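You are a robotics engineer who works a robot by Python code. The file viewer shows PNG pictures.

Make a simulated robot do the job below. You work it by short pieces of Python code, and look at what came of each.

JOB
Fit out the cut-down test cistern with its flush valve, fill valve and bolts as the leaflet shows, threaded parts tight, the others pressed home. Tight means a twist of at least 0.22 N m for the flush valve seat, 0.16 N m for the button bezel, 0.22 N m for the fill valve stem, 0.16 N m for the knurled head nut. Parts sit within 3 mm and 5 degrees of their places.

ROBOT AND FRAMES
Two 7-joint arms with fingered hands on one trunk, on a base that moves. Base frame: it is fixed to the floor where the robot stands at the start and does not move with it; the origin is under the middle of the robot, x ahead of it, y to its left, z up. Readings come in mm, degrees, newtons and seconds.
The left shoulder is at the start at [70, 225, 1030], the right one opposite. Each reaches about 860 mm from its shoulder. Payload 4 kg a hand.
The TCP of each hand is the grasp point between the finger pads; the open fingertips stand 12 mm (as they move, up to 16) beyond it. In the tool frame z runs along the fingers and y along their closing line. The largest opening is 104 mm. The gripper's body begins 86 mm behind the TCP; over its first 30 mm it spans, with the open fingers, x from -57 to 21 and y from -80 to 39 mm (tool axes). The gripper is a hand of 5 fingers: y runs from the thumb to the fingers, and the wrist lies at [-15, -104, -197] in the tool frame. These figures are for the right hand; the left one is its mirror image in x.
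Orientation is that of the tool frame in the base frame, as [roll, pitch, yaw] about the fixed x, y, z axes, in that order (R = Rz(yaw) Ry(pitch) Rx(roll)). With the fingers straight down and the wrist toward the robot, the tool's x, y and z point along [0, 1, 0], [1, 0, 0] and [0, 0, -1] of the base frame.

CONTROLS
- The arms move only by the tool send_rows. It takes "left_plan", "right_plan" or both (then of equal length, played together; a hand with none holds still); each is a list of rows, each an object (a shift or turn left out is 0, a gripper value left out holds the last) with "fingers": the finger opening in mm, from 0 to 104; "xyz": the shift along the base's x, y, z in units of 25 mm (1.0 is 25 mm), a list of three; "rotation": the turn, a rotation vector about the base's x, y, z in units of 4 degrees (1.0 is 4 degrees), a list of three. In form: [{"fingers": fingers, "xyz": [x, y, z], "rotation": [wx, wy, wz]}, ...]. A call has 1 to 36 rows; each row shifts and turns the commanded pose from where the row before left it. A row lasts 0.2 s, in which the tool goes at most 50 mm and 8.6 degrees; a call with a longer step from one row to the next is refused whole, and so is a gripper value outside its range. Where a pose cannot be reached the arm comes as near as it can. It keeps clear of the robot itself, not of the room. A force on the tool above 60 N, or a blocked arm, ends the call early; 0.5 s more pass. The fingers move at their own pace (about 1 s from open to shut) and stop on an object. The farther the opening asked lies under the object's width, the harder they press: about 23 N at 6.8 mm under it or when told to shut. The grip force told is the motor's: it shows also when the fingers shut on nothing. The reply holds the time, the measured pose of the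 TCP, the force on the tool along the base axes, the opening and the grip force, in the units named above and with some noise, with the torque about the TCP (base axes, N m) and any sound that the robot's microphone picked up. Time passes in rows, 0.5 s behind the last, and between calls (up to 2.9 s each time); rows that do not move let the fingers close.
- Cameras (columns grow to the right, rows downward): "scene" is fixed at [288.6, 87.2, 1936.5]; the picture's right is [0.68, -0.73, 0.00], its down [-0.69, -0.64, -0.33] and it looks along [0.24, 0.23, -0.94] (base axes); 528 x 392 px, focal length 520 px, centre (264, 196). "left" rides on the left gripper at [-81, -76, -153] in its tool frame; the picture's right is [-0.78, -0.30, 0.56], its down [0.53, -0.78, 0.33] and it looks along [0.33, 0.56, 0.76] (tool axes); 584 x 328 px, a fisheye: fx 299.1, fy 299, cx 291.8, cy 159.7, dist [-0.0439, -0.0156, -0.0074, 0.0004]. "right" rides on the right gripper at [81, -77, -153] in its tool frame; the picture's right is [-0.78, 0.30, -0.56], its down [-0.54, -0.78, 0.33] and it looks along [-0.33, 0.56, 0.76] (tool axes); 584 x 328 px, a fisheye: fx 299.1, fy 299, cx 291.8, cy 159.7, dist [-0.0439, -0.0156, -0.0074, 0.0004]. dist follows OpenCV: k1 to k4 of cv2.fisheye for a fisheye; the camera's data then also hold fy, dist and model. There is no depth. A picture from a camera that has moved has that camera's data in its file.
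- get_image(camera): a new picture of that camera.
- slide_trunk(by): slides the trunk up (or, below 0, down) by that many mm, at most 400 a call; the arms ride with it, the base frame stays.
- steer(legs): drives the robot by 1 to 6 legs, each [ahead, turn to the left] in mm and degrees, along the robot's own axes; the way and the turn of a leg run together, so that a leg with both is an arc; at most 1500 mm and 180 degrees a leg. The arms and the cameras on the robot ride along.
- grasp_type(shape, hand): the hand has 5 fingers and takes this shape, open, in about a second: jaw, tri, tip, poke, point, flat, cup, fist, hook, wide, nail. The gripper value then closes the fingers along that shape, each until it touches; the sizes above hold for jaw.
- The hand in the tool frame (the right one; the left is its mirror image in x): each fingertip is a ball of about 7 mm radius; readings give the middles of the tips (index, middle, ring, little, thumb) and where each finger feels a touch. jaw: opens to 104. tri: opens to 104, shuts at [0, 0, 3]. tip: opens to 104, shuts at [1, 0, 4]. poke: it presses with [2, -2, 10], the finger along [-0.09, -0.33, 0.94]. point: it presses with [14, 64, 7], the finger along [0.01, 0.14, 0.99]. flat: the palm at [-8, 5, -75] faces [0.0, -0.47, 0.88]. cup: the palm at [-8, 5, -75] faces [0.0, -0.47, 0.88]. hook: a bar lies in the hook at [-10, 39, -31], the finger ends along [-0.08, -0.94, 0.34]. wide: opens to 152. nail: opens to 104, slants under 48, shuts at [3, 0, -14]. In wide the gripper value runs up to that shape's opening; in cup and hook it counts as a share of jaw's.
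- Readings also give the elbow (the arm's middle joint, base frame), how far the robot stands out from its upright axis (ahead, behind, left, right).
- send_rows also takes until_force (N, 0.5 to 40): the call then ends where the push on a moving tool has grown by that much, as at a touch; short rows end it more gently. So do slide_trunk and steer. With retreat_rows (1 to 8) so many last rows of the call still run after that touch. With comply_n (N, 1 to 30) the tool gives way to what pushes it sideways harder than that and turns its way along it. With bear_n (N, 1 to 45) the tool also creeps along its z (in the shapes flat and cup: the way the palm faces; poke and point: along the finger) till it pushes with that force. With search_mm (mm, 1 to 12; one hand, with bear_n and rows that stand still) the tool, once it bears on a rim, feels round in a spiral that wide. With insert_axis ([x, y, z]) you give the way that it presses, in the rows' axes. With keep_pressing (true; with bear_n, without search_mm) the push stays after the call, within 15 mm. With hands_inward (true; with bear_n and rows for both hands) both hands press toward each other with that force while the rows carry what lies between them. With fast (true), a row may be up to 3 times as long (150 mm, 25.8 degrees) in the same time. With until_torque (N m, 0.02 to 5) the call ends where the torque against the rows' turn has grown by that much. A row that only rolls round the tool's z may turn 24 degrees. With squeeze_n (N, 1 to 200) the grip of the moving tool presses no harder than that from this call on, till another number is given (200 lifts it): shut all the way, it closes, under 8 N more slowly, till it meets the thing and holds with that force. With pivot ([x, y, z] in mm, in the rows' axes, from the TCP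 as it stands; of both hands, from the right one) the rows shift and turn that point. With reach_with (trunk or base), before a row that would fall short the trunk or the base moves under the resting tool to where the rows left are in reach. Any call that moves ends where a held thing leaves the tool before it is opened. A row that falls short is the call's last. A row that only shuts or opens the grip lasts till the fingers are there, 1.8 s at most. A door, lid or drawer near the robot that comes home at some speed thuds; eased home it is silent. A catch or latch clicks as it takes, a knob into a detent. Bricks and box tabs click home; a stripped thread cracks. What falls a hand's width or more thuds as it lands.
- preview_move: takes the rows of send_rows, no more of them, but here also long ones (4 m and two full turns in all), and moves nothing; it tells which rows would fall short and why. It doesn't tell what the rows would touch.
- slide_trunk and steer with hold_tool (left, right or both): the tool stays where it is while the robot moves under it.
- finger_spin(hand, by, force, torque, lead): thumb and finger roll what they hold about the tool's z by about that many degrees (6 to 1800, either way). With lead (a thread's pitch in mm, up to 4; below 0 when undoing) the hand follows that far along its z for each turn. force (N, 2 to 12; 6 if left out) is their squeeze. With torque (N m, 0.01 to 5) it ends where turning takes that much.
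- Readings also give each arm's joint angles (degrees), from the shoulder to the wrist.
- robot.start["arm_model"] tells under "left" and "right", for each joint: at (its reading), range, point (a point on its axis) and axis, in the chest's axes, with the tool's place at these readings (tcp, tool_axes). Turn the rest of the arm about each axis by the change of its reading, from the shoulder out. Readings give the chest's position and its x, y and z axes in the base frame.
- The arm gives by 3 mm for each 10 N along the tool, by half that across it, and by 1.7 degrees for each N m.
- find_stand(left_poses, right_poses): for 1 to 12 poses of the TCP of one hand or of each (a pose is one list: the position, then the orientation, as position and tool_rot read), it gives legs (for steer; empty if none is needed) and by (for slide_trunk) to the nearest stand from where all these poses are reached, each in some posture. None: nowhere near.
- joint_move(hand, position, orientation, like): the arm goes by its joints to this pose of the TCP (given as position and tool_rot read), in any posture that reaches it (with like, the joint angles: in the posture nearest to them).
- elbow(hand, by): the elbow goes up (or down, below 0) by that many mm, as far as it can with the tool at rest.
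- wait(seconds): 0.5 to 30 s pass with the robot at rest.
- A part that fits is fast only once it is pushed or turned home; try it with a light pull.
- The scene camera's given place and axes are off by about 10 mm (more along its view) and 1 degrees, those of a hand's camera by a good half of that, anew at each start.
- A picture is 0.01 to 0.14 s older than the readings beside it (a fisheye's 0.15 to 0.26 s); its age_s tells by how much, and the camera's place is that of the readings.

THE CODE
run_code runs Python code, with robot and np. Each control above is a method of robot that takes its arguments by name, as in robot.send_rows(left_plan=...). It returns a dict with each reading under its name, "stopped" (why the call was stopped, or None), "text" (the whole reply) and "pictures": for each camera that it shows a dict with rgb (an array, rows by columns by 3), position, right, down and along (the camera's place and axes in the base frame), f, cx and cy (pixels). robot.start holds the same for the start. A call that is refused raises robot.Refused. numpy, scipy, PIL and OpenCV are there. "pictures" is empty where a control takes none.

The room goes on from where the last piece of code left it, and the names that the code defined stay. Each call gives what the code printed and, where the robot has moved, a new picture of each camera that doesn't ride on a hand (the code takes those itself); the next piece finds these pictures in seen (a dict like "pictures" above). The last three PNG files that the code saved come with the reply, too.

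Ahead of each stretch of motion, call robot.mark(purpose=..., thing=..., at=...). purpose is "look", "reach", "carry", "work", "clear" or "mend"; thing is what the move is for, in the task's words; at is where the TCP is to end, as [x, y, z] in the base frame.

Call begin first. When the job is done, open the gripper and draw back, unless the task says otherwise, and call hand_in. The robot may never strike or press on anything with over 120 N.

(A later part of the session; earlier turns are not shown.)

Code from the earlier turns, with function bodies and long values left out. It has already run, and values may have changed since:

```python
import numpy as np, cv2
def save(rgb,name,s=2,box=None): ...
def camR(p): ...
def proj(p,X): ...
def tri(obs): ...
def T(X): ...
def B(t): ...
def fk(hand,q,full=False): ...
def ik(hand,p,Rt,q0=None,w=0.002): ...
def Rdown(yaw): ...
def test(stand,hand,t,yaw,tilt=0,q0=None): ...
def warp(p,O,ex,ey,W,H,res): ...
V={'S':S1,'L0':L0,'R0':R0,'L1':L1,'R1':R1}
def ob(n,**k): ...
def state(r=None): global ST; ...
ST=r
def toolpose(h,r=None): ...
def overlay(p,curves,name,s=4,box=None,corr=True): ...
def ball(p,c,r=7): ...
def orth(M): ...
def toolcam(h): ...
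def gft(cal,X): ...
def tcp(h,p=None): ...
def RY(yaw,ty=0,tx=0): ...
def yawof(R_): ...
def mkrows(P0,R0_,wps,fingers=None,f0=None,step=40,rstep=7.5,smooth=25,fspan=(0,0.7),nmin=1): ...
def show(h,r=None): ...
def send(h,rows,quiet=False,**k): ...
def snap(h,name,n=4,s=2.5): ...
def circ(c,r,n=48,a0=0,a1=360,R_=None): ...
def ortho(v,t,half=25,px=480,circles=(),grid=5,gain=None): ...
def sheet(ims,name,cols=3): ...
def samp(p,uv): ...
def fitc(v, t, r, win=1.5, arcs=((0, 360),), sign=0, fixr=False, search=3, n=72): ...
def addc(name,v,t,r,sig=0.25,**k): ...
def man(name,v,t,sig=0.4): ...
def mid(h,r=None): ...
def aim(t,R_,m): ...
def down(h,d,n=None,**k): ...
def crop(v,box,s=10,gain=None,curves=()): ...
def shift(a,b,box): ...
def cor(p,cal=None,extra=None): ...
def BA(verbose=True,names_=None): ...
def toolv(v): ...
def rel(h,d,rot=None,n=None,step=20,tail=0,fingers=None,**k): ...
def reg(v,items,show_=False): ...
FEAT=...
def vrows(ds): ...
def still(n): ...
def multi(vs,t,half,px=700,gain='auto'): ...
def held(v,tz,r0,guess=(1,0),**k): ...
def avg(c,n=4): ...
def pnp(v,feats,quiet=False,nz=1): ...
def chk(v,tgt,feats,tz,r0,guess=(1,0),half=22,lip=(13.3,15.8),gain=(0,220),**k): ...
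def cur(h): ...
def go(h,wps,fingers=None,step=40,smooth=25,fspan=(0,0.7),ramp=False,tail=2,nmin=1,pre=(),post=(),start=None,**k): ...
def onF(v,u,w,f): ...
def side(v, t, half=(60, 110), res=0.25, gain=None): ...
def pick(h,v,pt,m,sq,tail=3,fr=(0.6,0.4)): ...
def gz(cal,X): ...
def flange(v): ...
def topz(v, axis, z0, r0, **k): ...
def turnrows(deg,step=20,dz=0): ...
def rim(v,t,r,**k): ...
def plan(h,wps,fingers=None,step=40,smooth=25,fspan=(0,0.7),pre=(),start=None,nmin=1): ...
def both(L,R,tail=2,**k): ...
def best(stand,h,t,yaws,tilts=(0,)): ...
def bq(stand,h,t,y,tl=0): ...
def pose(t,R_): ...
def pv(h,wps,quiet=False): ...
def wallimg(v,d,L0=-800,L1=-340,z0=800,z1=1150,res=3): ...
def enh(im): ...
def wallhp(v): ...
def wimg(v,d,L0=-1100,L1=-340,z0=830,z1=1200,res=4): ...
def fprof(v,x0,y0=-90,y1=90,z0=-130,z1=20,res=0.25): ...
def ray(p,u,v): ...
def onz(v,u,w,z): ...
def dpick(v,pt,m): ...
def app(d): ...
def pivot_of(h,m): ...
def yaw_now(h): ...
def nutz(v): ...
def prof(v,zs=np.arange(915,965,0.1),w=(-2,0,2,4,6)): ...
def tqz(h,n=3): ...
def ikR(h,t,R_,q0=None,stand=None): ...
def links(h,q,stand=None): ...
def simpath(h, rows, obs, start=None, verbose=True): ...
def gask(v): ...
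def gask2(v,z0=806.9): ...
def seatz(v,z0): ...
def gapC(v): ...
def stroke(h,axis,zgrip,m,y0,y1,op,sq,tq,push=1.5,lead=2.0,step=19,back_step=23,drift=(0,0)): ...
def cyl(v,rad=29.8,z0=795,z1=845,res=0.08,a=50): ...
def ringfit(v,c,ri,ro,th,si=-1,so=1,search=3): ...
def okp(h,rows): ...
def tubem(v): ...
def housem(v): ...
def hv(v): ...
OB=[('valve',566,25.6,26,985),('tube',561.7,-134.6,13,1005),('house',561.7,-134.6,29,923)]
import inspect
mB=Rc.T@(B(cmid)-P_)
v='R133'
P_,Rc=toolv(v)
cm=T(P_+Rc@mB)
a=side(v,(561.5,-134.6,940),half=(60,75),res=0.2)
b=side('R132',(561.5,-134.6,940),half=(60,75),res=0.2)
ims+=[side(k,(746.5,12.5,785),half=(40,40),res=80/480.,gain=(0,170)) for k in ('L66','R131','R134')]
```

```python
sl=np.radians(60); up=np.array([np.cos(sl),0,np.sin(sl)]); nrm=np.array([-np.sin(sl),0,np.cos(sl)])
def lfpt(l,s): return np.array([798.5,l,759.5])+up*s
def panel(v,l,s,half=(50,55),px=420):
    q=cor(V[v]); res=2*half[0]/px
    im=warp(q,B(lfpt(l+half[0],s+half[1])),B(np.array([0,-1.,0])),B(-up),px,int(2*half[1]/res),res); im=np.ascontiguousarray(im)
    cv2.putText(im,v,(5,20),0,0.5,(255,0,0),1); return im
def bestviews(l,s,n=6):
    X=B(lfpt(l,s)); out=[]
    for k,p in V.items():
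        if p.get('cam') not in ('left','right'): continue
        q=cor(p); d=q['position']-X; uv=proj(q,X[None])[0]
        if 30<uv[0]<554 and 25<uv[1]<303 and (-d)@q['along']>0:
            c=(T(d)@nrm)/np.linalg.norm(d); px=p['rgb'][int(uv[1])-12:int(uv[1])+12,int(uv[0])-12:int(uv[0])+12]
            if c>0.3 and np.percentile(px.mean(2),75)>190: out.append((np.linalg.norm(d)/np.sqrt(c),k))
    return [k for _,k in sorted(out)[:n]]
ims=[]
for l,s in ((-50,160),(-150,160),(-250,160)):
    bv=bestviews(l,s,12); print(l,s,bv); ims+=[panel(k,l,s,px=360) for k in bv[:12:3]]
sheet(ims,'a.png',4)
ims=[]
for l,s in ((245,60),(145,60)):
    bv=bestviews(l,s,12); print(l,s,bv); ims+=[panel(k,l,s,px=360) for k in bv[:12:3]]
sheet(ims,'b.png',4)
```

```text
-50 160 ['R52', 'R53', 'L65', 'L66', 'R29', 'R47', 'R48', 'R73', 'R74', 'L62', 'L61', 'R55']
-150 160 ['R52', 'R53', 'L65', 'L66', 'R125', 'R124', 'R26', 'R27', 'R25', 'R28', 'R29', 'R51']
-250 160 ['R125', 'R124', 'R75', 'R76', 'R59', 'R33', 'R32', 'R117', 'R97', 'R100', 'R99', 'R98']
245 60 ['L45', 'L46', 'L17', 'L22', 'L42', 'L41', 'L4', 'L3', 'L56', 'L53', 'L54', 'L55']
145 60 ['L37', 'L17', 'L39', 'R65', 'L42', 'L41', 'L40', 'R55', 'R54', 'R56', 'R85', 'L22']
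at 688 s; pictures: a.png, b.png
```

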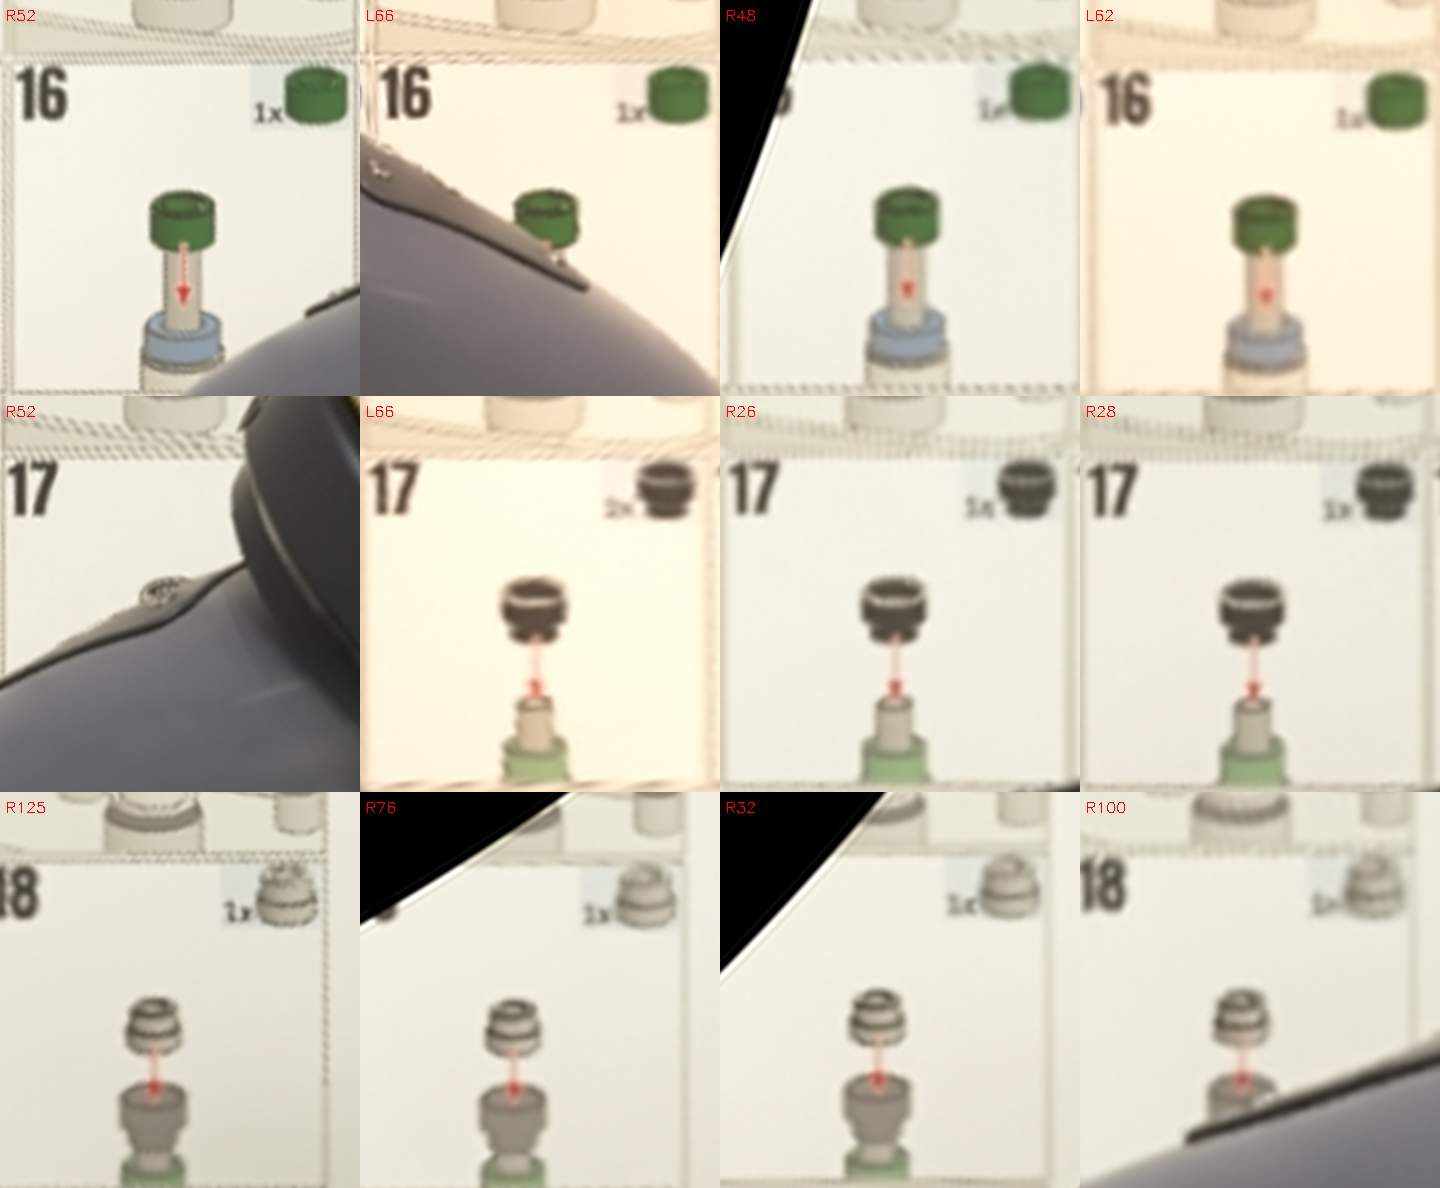

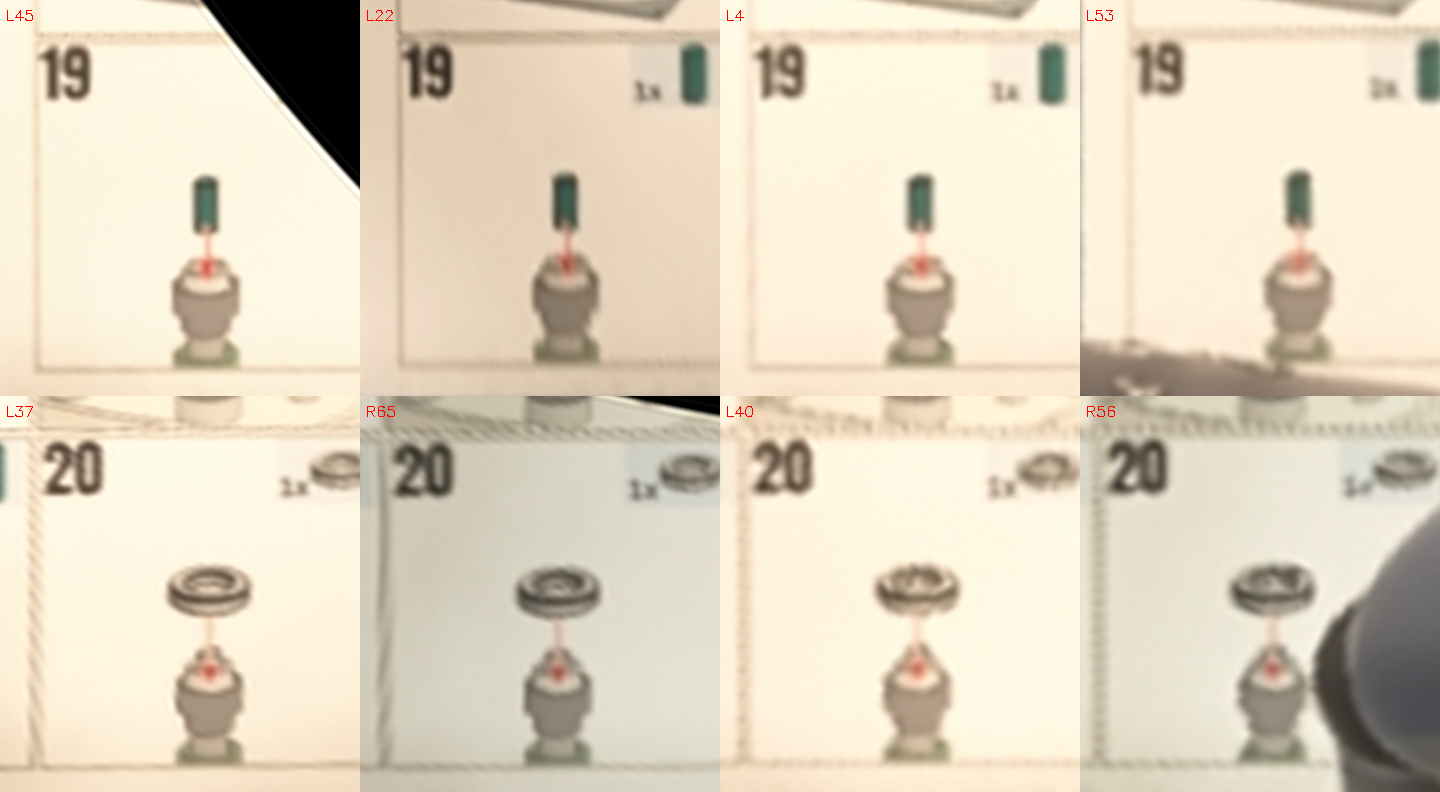

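```python
def pavg(vs,l,s,half=(18,36),px=360):
    ims=[]
    for k in vs:
        q=cor(V[k]); res=2*half[0]/px
        ims.append(warp(q,B(lfpt(l+half[0],s+half[1])),B(np.array([0,-1.,0])),B(-up),px,int(2*half[1]/res),res))
    ref=cv2.cvtColor(ims[0],cv2.COLOR_RGB2GRAY).astype(np.float32); acc=[ims[0].astype(float)/np.percentile(ims[0],80,axis=(0,1))]
    for im in ims[1:]:
        g=cv2.cvtColor(im,cv2.COLOR_RGB2GRAY).astype(np.float32); W=np.eye(2,3,dtype=np.float32)
        try:
            _,W=cv2.findTransformECC(cv2.GaussianBlur(ref,(0,0),6),cv2.GaussianBlur(g,(0,0),6),W,cv2.MOTION_TRANSLATION)
            cc,W=cv2.findTransformECC(ref,g,W,cv2.MOTION_AFFINE)
            if cc>0.93: acc.append(cv2.warpAffine(im,W,(im.shape[1],im.shape[0]),flags=cv2.INTER_LINEAR+cv2.WARP_INVERSE_MAP,borderMode=cv2.BORDER_REPLICATE).astype(float)/np.percentile(im,80,axis=(0,1)))
        except Exception as e: pass
    a=np.mean(acc,0); a=a+1.2*(a-cv2.GaussianBlur(a,(0,0),6)); a=np.ascontiguousarray(np.clip(a*235,0,255).astype(np.uint8))
    for y in range(0,a.shape[0],50): cv2.line(a,(0,y),(12,y),(255,0,0),1); cv2.putText(a,str(y),(14,y+4),0,0.4,(255,0,0),1)
    for x in range(0,a.shape[1],50): cv2.line(a,(x,0),(x,12),(255,0,0),1)
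    print(len(acc)); return a
ims=[]
for l,s in ((48,138),(-51,138),(-148,138),(-244,138)):
    bv=bestviews(l,s,14); print(bv); ims.append(pavg(bv,l,s))
sheet(ims,'a.png',4)
```

```text
['R73', 'R74', 'R55', 'R56', 'R54', 'L64', 'L63', 'L39', 'R90', 'R93', 'R92', 'L7', 'L8', 'L62']
6
['R53', 'R52', 'R26', 'R27', 'R28', 'R51', 'R25', 'R50', 'R49', 'R29', 'R48', 'R47', 'R73', 'R74']
12
['R53', 'L65', 'L66', 'R26', 'R27', 'R25', 'R28', 'R29', 'R51', 'R50', 'R49', 'R125', 'R124', 'R48']
1
['R122', 'R125', 'R124', 'R43', 'R42', 'R41', 'R37', 'R75', 'R76', 'R33', 'R32', 'R57', 'R59', 'R26']
2
at 688 s; pictures: a.png
```

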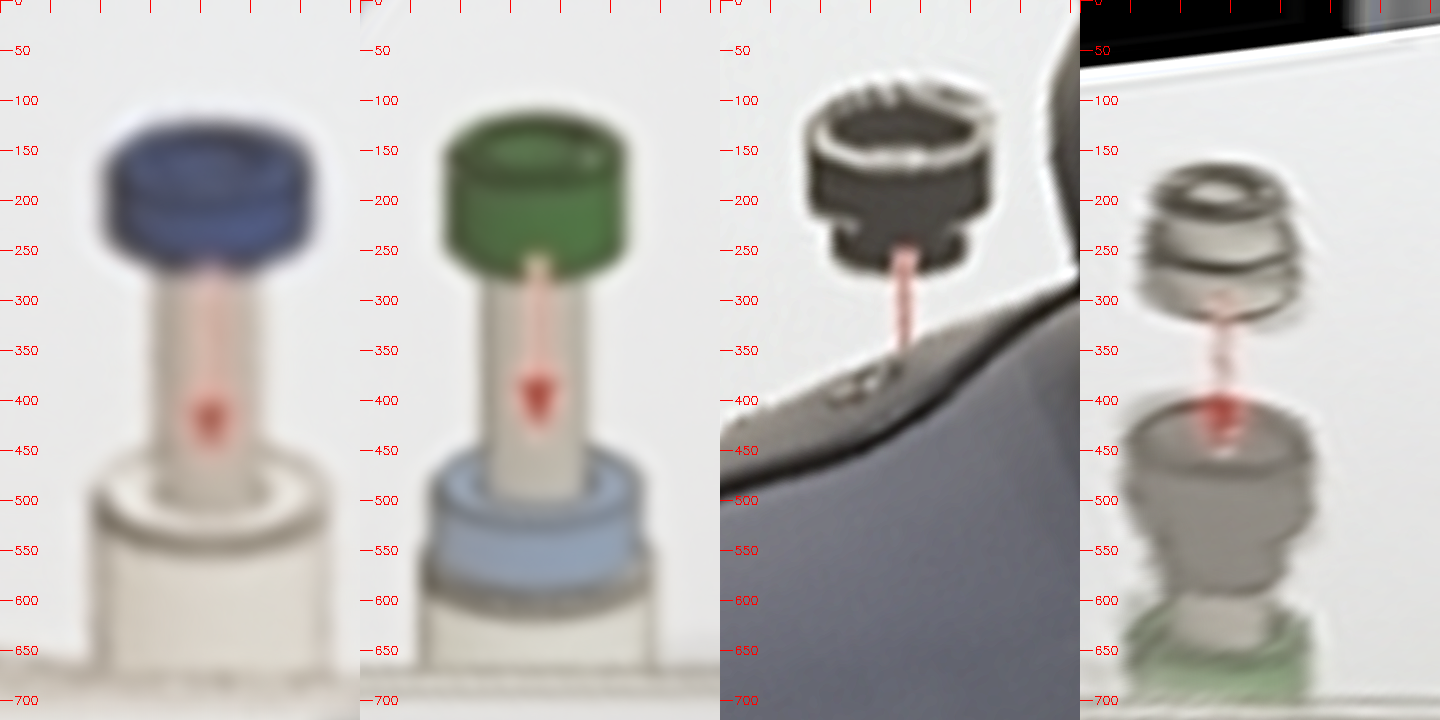

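```python
ims=[pavg(['R26','R27','R25','R28','R29','R51','R50','R49','L65','L66','R125','R124'],-148,138),pavg(['R125','R124','R75','R76','R33','R32','R57','R59'],-246,138),pavg(['L45','L46','L17','L22','L42','L41','L4','L3'],243,42),pavg(['L37','L39','R65','L42','L41','L40','R55','R54','R56'],143,42)]
sheet(ims,'a.png',4)
cG=np.array([678.3,-399.8,785.1]); res=[]
for k,p in V.items():
    if p.get('cam') not in ('left','right'): continue
    q=cor(p); d=np.linalg.norm(q['position']-B(cG)); uv=proj(q,B(cG)[None])[0]
    if d<420 and 20<uv[0]<564 and 15<uv[1]<315 and p['rgb'][int(uv[1])-5:int(uv[1])+5,int(uv[0])-12:int(uv[0])+12,1].astype(float).mean()>1.25*p['rgb'][int(uv[1])-5:int(uv[1])+5,int(uv[0])-12:int(uv[0])+12,0].mean(): res.append((round(d),k))
res=sorted(res); print(res[:12])
sheet([ortho(k,cG,half=30,px=460,gain='auto') for _,k in res[:6]],'b.png',3)
```

```text
10
7
6
9
[(285, 'R2'), (328, 'R116'), (340, 'R35'), (340, 'R36'), (341, 'R34'), (343, 'R39'), (344, 'R38'), (345, 'R44'), (347, 'R40'), (350, 'R42'), (351, 'R43'), (352, 'R41')]
at 688 s; pictures: a.png, b.png
```

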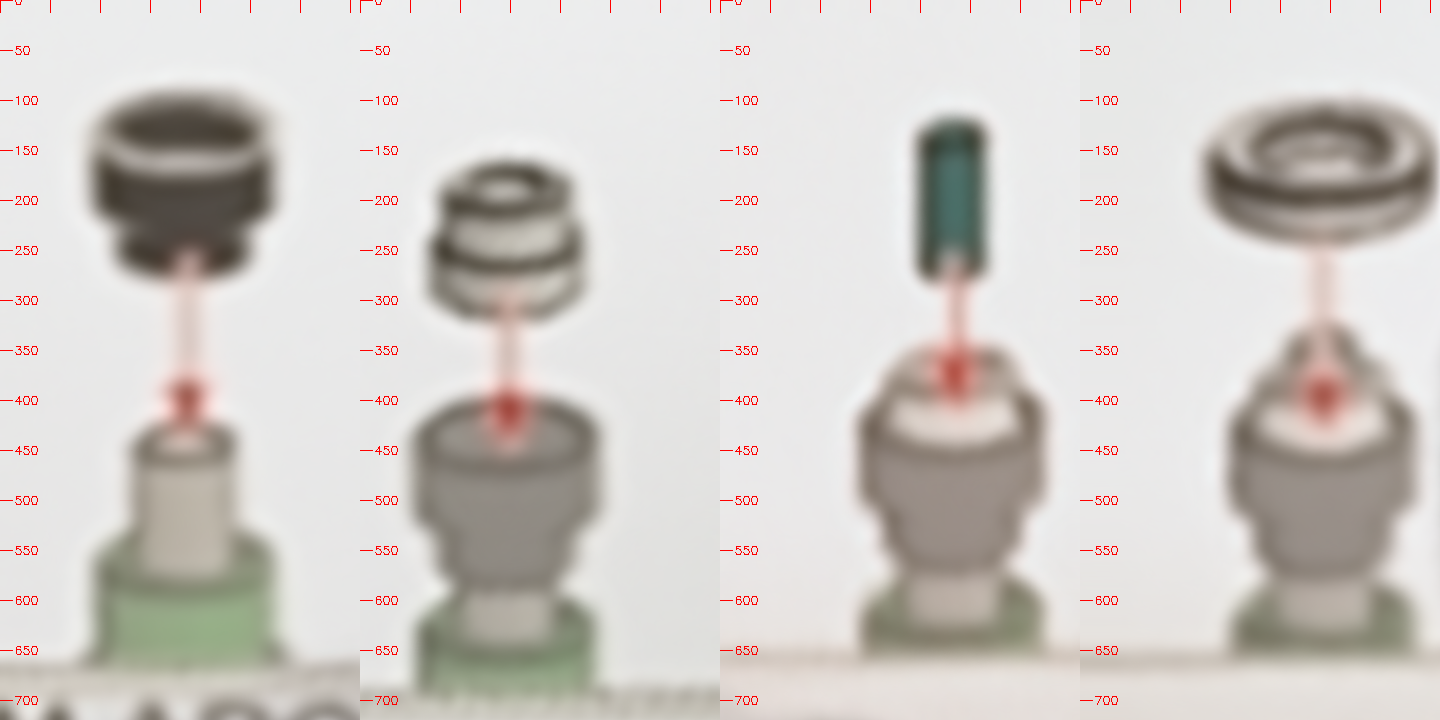

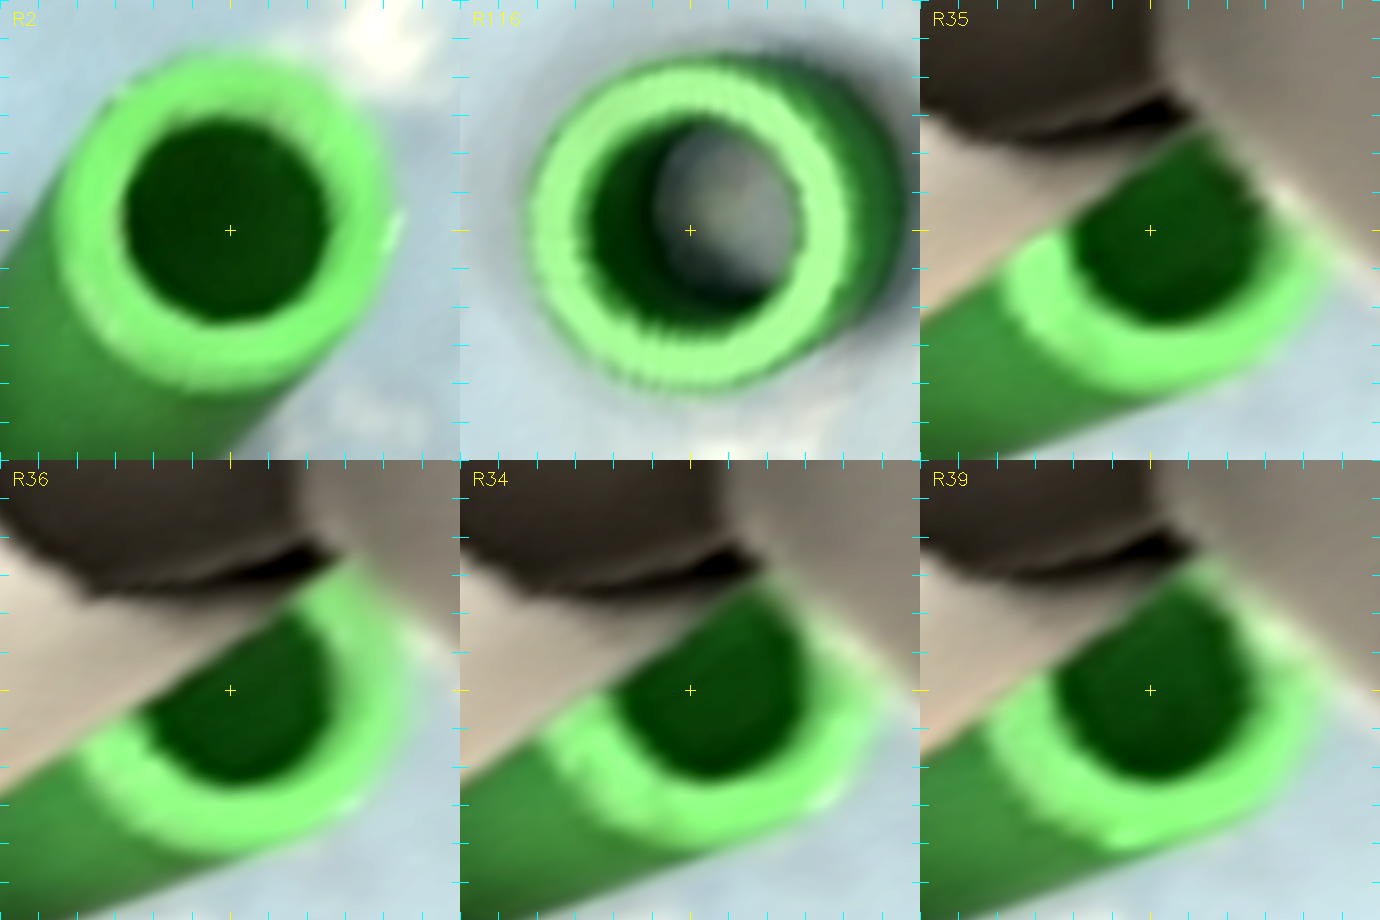

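```python
cG=np.array([678.3,-399.8,785.1]); cK=np.array([747.9,12.3,793.5])
PR=T(toolv('R134')[0])
RG=RY(25,0)
hG=aim((cG[0],cG[1],812),RG,(0,-1.2,3.6))
rowsR=plan('right',[(PR+[3,-7,26],RY(25,8)),(PR+[25,-60,40],RY(25,8)),((660,-350,915),RG),(hG+[0,0,18],RG),(hG,RG)],step=38,smooth=30,pre=[{'fingers':62},{'xyz':[0,0,0.1]}])
rowsR[-5]['fingers']=58
simpath('right',rowsR,OB)
dL=dpick('L66',(cK[0],cK[1],785.5),(0,-1.2,3.6)); print(dL,len(rowsR))
rowsL=still(len(rowsR)-4)+vrows([dL*0.3,dL*0.35,dL*0.25,dL*0.1])
if okp('right',rowsR) and okp('left',rowsL):
    robot.mark(purpose='reach',thing='green ring (right hand) and dark cap (left hand)',at=list(B(hG)))
    r=both(rowsL,rowsR)
    snap('right','R135'); snap('left','L67')
```

```text
{('tube', 'body'): 1, ('tube', 'little'): 19, ('tube', 'palm'): -16, ('tube', 'thenar'): 9, ('ik', 'err'): 0}
[  1.2   -0.78 -39.12] 14
right ok end mid tips [ 677.21 -401.27  812.75]
left ok end mid tips [748.46  11.   785.  ]
left T [748.07  11.42 789.31] yaw -74.7 z-axis [ 0.  -0.4] F [0.14 0.15 0.9 ] Tq [0.03, 0.01, 0.03] open 62.1 grip 0.0 stopped None
   tips [-8.8, 38.2, 3.5] [-0.2, -37.9, 2.7] q [ 59  42 -78  78  97 -48 -48] {'left_mean force': [-0.02, -0.19, -0.35], 'right_mean force': [0.1, 0.24, -0.57], "left joints allow a turn about the tool's z of": [120.0, -210.0], "right joints allow a turn about the tool's z of": [150.0, -10.0]}
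right T [ 677.88 -400.09  814.63] yaw 25.3 z-axis [-0.5  0. ] F [-0.85  0.12  0.  ] Tq [-0.04, 0.03, -0.01] open 58.2 grip 0.1 stopped None
   tips [9.2, 36.6, 4.4] [-0.5, -37.2, 3.6] q [ 72  62 -99 104  57 -34  28] {'left_mean force': [-0.02, -0.19, -0.35], 'right_mean force': [0.1, 0.24, -0.57], "left joints allow a turn about the tool's z of": [120.0, -210.0], "right joints allow a turn about the tool's z of": [150.0, -10.0]}
at 693 s; pictures: scene, right.png, left.png
```

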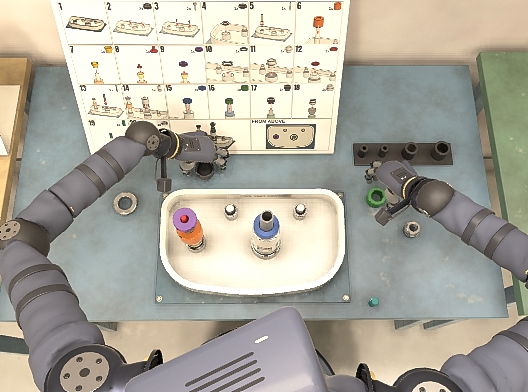

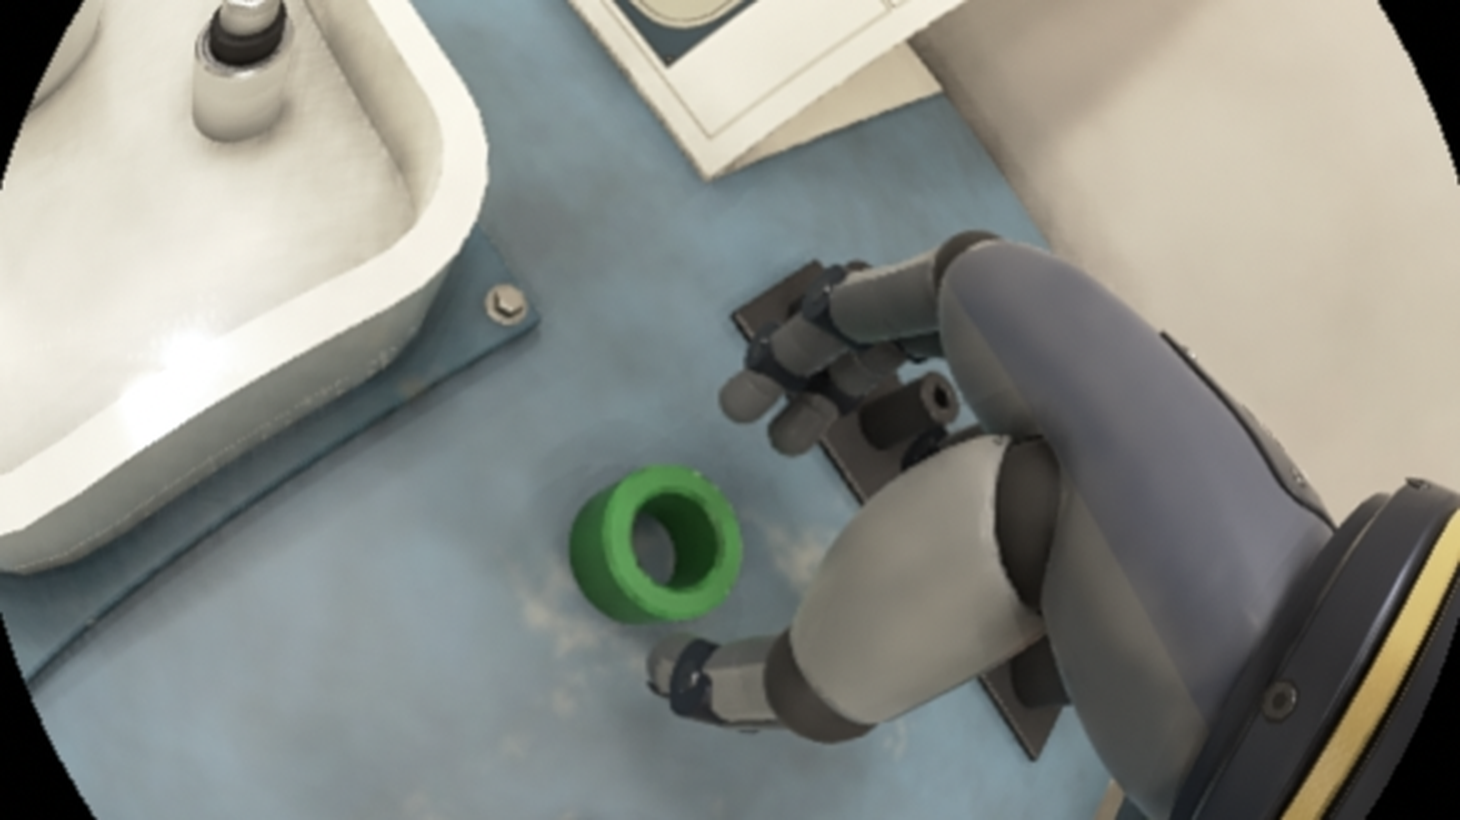

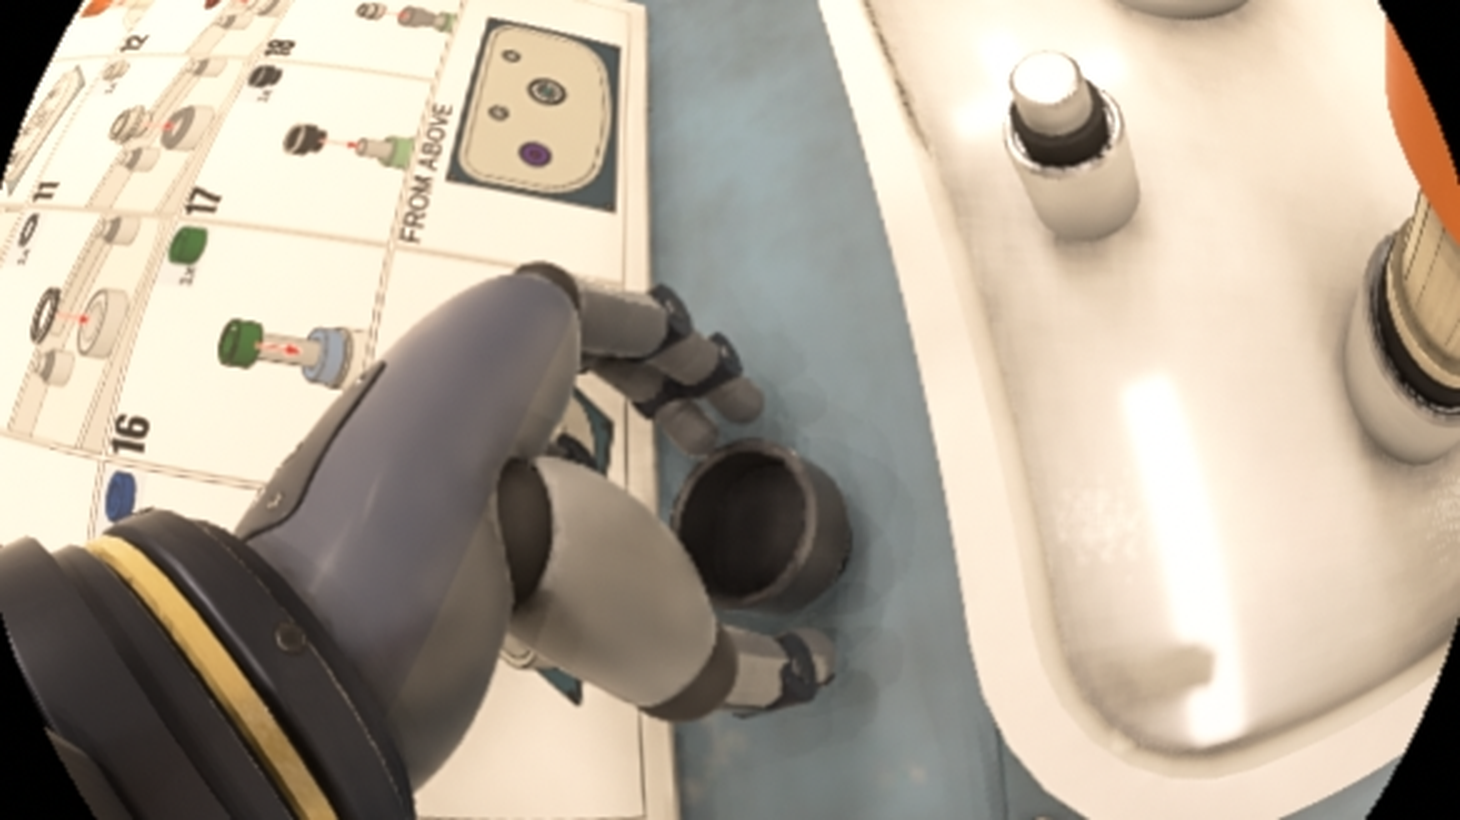

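```python
o=ringfit('R135',cG,14.3,21.2,25.6,1,0,2)
for z in (791,793.5,796):
    print(z,fitc('L66',(747.9,12.3,z),19.7,search=3,sign=1)[:2], fitc('L67',(747.9,12.3,z),19.7,search=3,sign=1,arcs=((-170,30),))[:2])
sheet([ortho('R135',cG,half=40,px=700,circles=[(*cG,21.2),(*cG,14.3),(cG[0],cG[1],759.5,21.8),(cG[0],cG[1],759.5,13.2)]),ortho('L67',cK,half=40,px=700,gain='auto',circles=[(*cK,19.7),(*cK,22.4),(cK[0],cK[1],774,22.4)])],'a.png',2)
```

```text
in near top [ 678.28 -399.66  785.1 ] r 14.23 rms 0.26 fixed r: [ 678.35 -399.67  785.1 ]
out far top [ 678.25 -399.33  785.1 ] r 21.96 rms 0.43 fixed r: [ 679.36 -399.5   785.1 ]
in far bot [ 677.1  -398.89  759.5 ] r 17.86 rms 0.36 fixed r: [ 680.57 -400.44  759.5 ]
out near bot [ 678.97 -399.49  759.5 ] r 22.18 rms 0.12 fixed r: [ 677.91 -399.03  759.5 ]
791 (array([749.48,  11.4 , 791.  ]), np.float64(19.934254094588134)) (array([749.91,  11.43, 791.  ]), np.float64(20.17577190953201))
793.5 (array([748.2 ,  12.12, 793.5 ]), np.float64(19.683183050532996)) (array([748.31,  12.32, 793.5 ]), np.float64(19.86451562084551))
796 (array([746.93,  12.85, 796.  ]), np.float64(19.427079144305896)) (array([746.77,  13.2 , 796.  ]), np.float64(19.534066009304304))
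at 693 s; pictures: a.png
```

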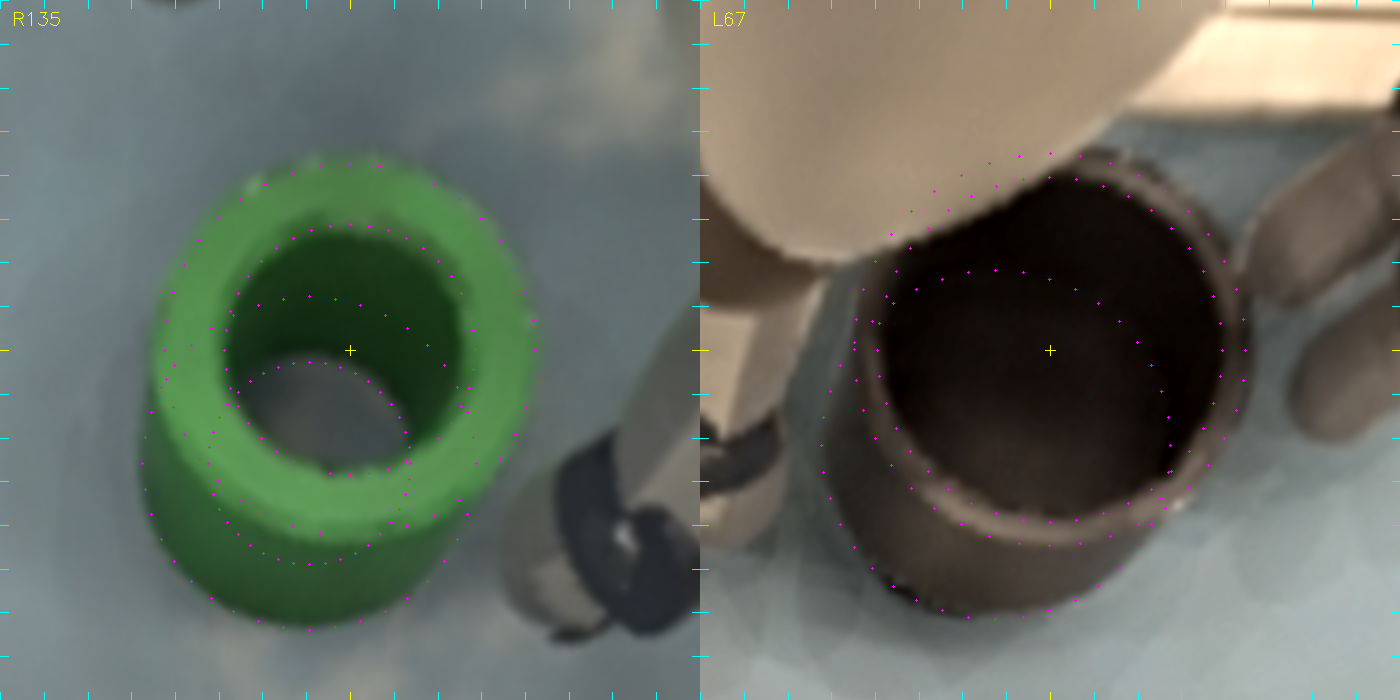

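```python
cG=np.array([678.4,-399.5,785.1]); cK=np.array([748.25,12.25,793.6])
dR=dpick('R135',(cG[0],cG[1],775.5),(0,-1.2,3.6)); dL=dpick('L67',(cK[0],cK[1],785.3),(0,-1.2,3.6)); print(dR,dL)
robot.mark(purpose='reach',thing='green ring (right hand) and dark cap (left hand)',at=list(B(T(toolv('R135')[0])+dR)))
r=both(still(1)+vrows([dL*0.5,dL*0.5])+still(1)+[{'fingers':0}],vrows([dR*0.45,dR*0.4,dR*0.15])+still(1)+[{'fingers':0}],tail=3,squeeze_n=12)
snap('right','R136'); snap('left','L68')
print(ST['right_fingertips'],ST['left_fingertips'])
```

```text
[  1.64   1.1  -35.54] [ 0.49 -0.3  -0.4 ]
left T [749.66  10.79 787.85] yaw -74.7 z-axis [ 0.  -0.3] F [-0.19 -0.92  1.3 ] Tq [-0.0, 0.01, 0.0] open 37.4 grip 11.1 stopped None
   tips [-9.6, 24.8, 3.7] [-0.5, -28.5, 3.2] q [ 59  41 -78  78  97 -48 -48] {'left_mean force': [0.06, -0.12, -0.15], 'left_touch': [[-8.0, 20.4, 3.8], [8.2, 18.9, 3.8], None, None, [-1.5, -23.9, 2.4]], 'right_mean force': [-0.02, -0.04, 0.11], 'right_touch': [[7.5, 20.6, 4.1], [-5.9, 17.5, 2.7], None, None, [0.9, -21.1, 3.2]], "left joints allow a turn about the tool's z of": [100.0, -210.0], "right joints allow a turn about the tool's z of": [160.0, 0.0]}
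right T [ 681.1  -397.24  779.53] yaw 25.2 z-axis [-0.5  0.1] F [-0.64  0.05  0.7 ] Tq [-0.03, 0.01, -0.01] open 36.1 grip 8.5 stopped None
   tips [9.2, 25.4, 4.7] [-0.3, -25.9, 4.0] q [ 67  59 -99 100  54 -31  30] {'left_mean force': [0.06, -0.12, -0.15], 'left_touch': [[-8.0, 20.4, 3.8], [8.2, 18.9, 3.8], None, None, [-1.5, -23.9, 2.4]], 'right_mean force': [-0.02, -0.04, 0.11], 'right_touch': [[7.5, 20.6, 4.1], [-5.9, 17.5, 2.7], None, None, [0.9, -21.1, 3.2]], "left joints allow a turn about the tool's z of": [100.0, -210.0], "right joints allow a turn about the tool's z of": [160.0, 0.0]}
[[9.2, 25.4, 4.7], [-8.7, 23.1, 3.7], [-24.3, -6.5, -64.1], [-35.7, -7.3, -69.6], [-0.3, -25.9, 4.0]] [[-9.6, 24.8, 3.7], [9.0, 23.1, 4.0], [23.6, -7.1, -64.3], [36.1, -7.2, -69.3], [-0.5, -28.5, 3.2]]
at 696 s; pictures: scene, right.png, left.png
```

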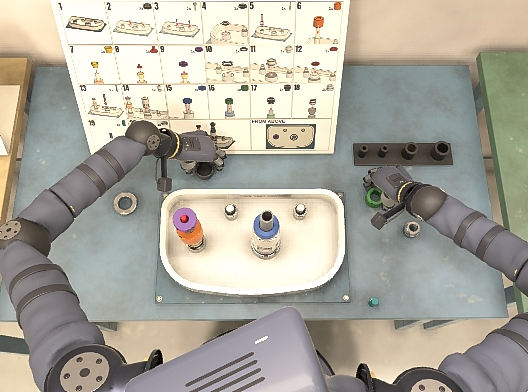

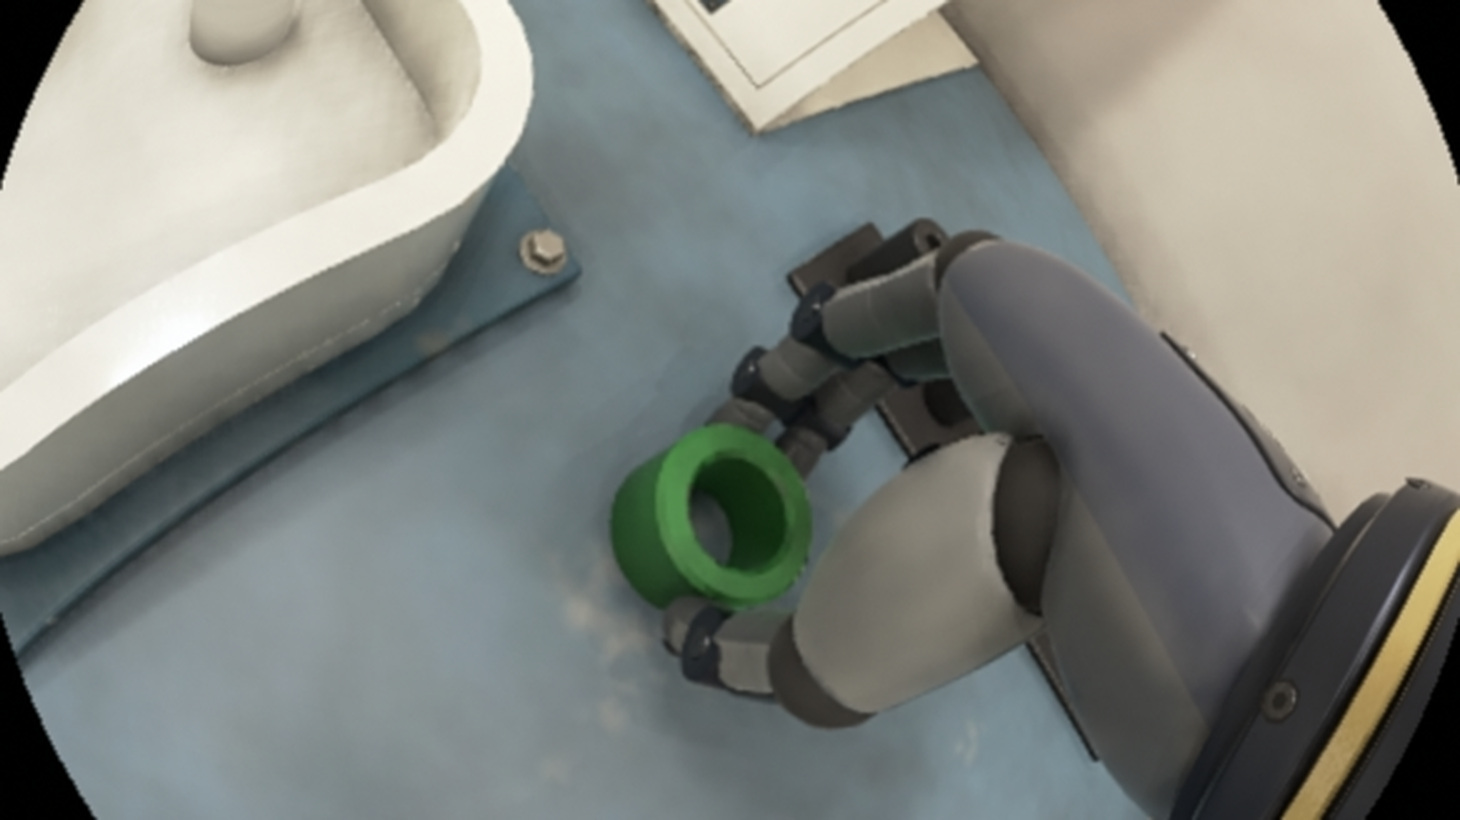

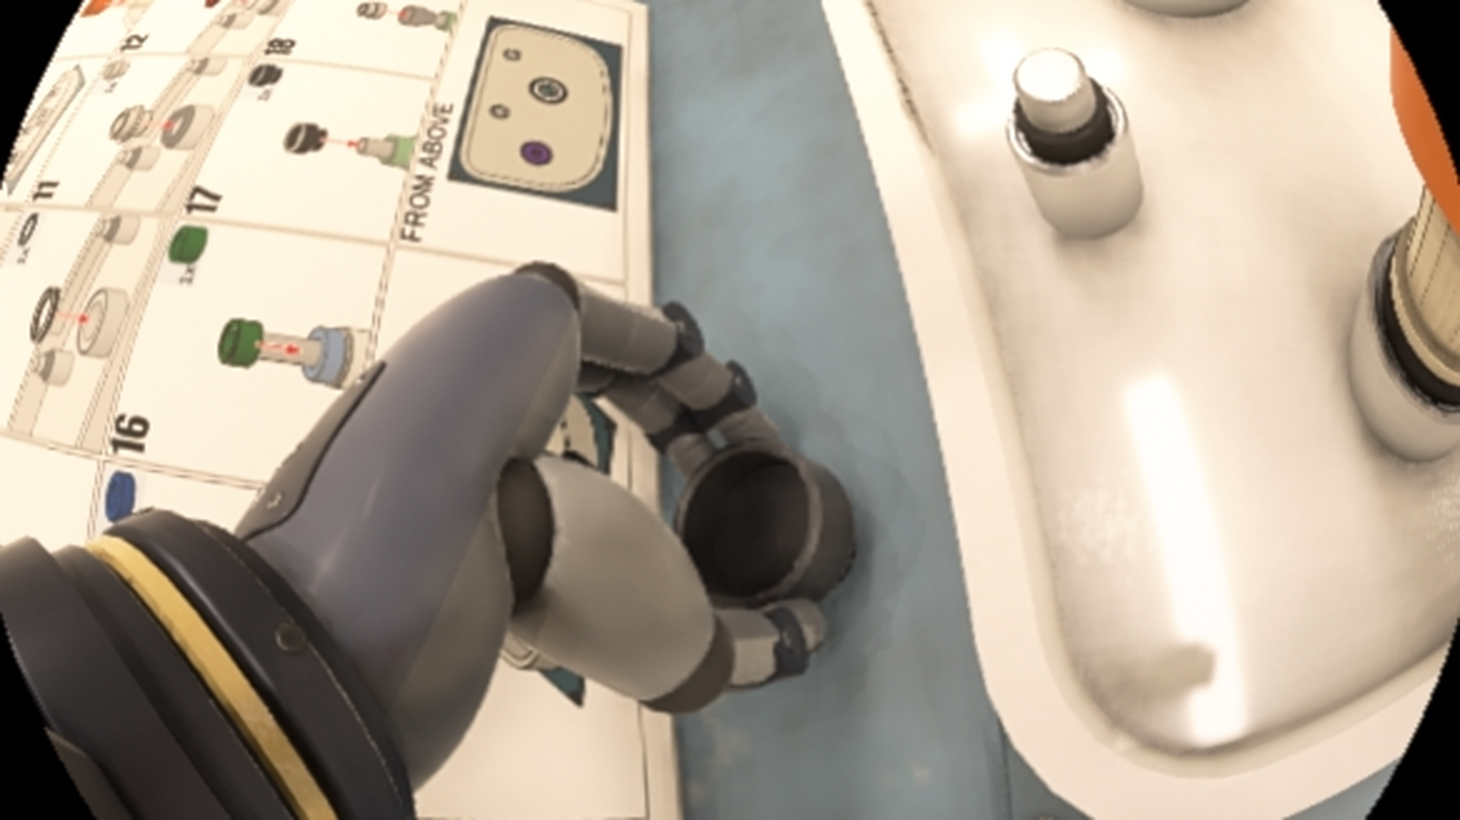

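```python
P_,Rc=toolv('R136')
tg,r2,e=fitc('R136',cG+[1.5,1.5,0],14.2,sign=1,search=3); print(tg,r2,e)
tg2,r2,e=fitc('R136',(tg[0],tg[1],759.5),22.1,sign=1,search=2,arcs=((110,200),),fixr=True); print(tg2,r2,e)
mGt=Rc.T@(B(tg)-P_); print('green top in tool',mGt)
PL,RL=toolv('L68'); tk,r2,e=fitc('L68',cK,19.8,sign=1,search=3,arcs=((-170,30),)); mKt=RL.T@(B(tk)-PL); print(tk,r2,e,'cap top in tool',mKt)
tG=aim((561.0+26,-134.3-14,1004.5+25.6+20),RG,mGt)
rows=plan('right',[(T(P_)+[0,0,25],RG),((650,-300,930),RG),((610,-195,1045),RG),(tG,RG)],step=34,smooth=50)
print(len(rows)); simpath('right',rows,OB)
if okp('right',rows):
    robot.mark(purpose='carry',thing='green ring',at=list(B(tG)))
    r=send('right',rows+still(2))
    print(ST['right_fingertips'])
    snap('right','R137')
```

```text
[ 679.21 -394.59  785.1 ] 13.958647987926328 0.3888565761390034
[ 679.79 -395.06  759.5 ] 22.1 0.1032765581839736
green top in tool [ 3.23 -0.62 -5.55]
[747.55  12.47 793.6 ] 19.627112456486852 0.3315294823014997 cap top in tool [-1.6  -2.14 -5.76]
13
{('ik', 'err'): 0}
right ok end mid tips [ 587.13 -151.96 1041.75]
right T [ 587.29 -151.22 1044.12] yaw 24.7 z-axis [ 0.  -0.1] F [-0.14 -0.15  0.3 ] Tq [-0.01, -0.01, 0.02] open 35.6 grip 8.2 stopped None
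   tips [9.2, 25.4, 4.7] [-0.3, -25.9, 4.0] q [ 95  32 -84 129  64 -81  71] {'left_mean force': [0.26, -0.14, 0.32], 'left_touch': [[-8.4, 20.1, 4.2], [8.1, 19.6, 3.5], None, None, [-0.6, -24.0, 2.7]], 'right_mean force': [-0.01, 0.13, -0.5], 'right_touch': [[7.6, 21.0, 4.5], [-6.1, 18.1, 4.4], None, None, [1.1, -20.9, 3.5]], "right joints allow a turn about the tool's z of": [140.0, -230.0]}
[[9.2, 25.4, 4.7], [-8.9, 22.8, 4.3], [-25.7, -3.7, -66.0], [-36.7, -5.6, -71.2], [-0.3, -25.9, 4.0]]
at 699 s; pictures: scene, right.png
```

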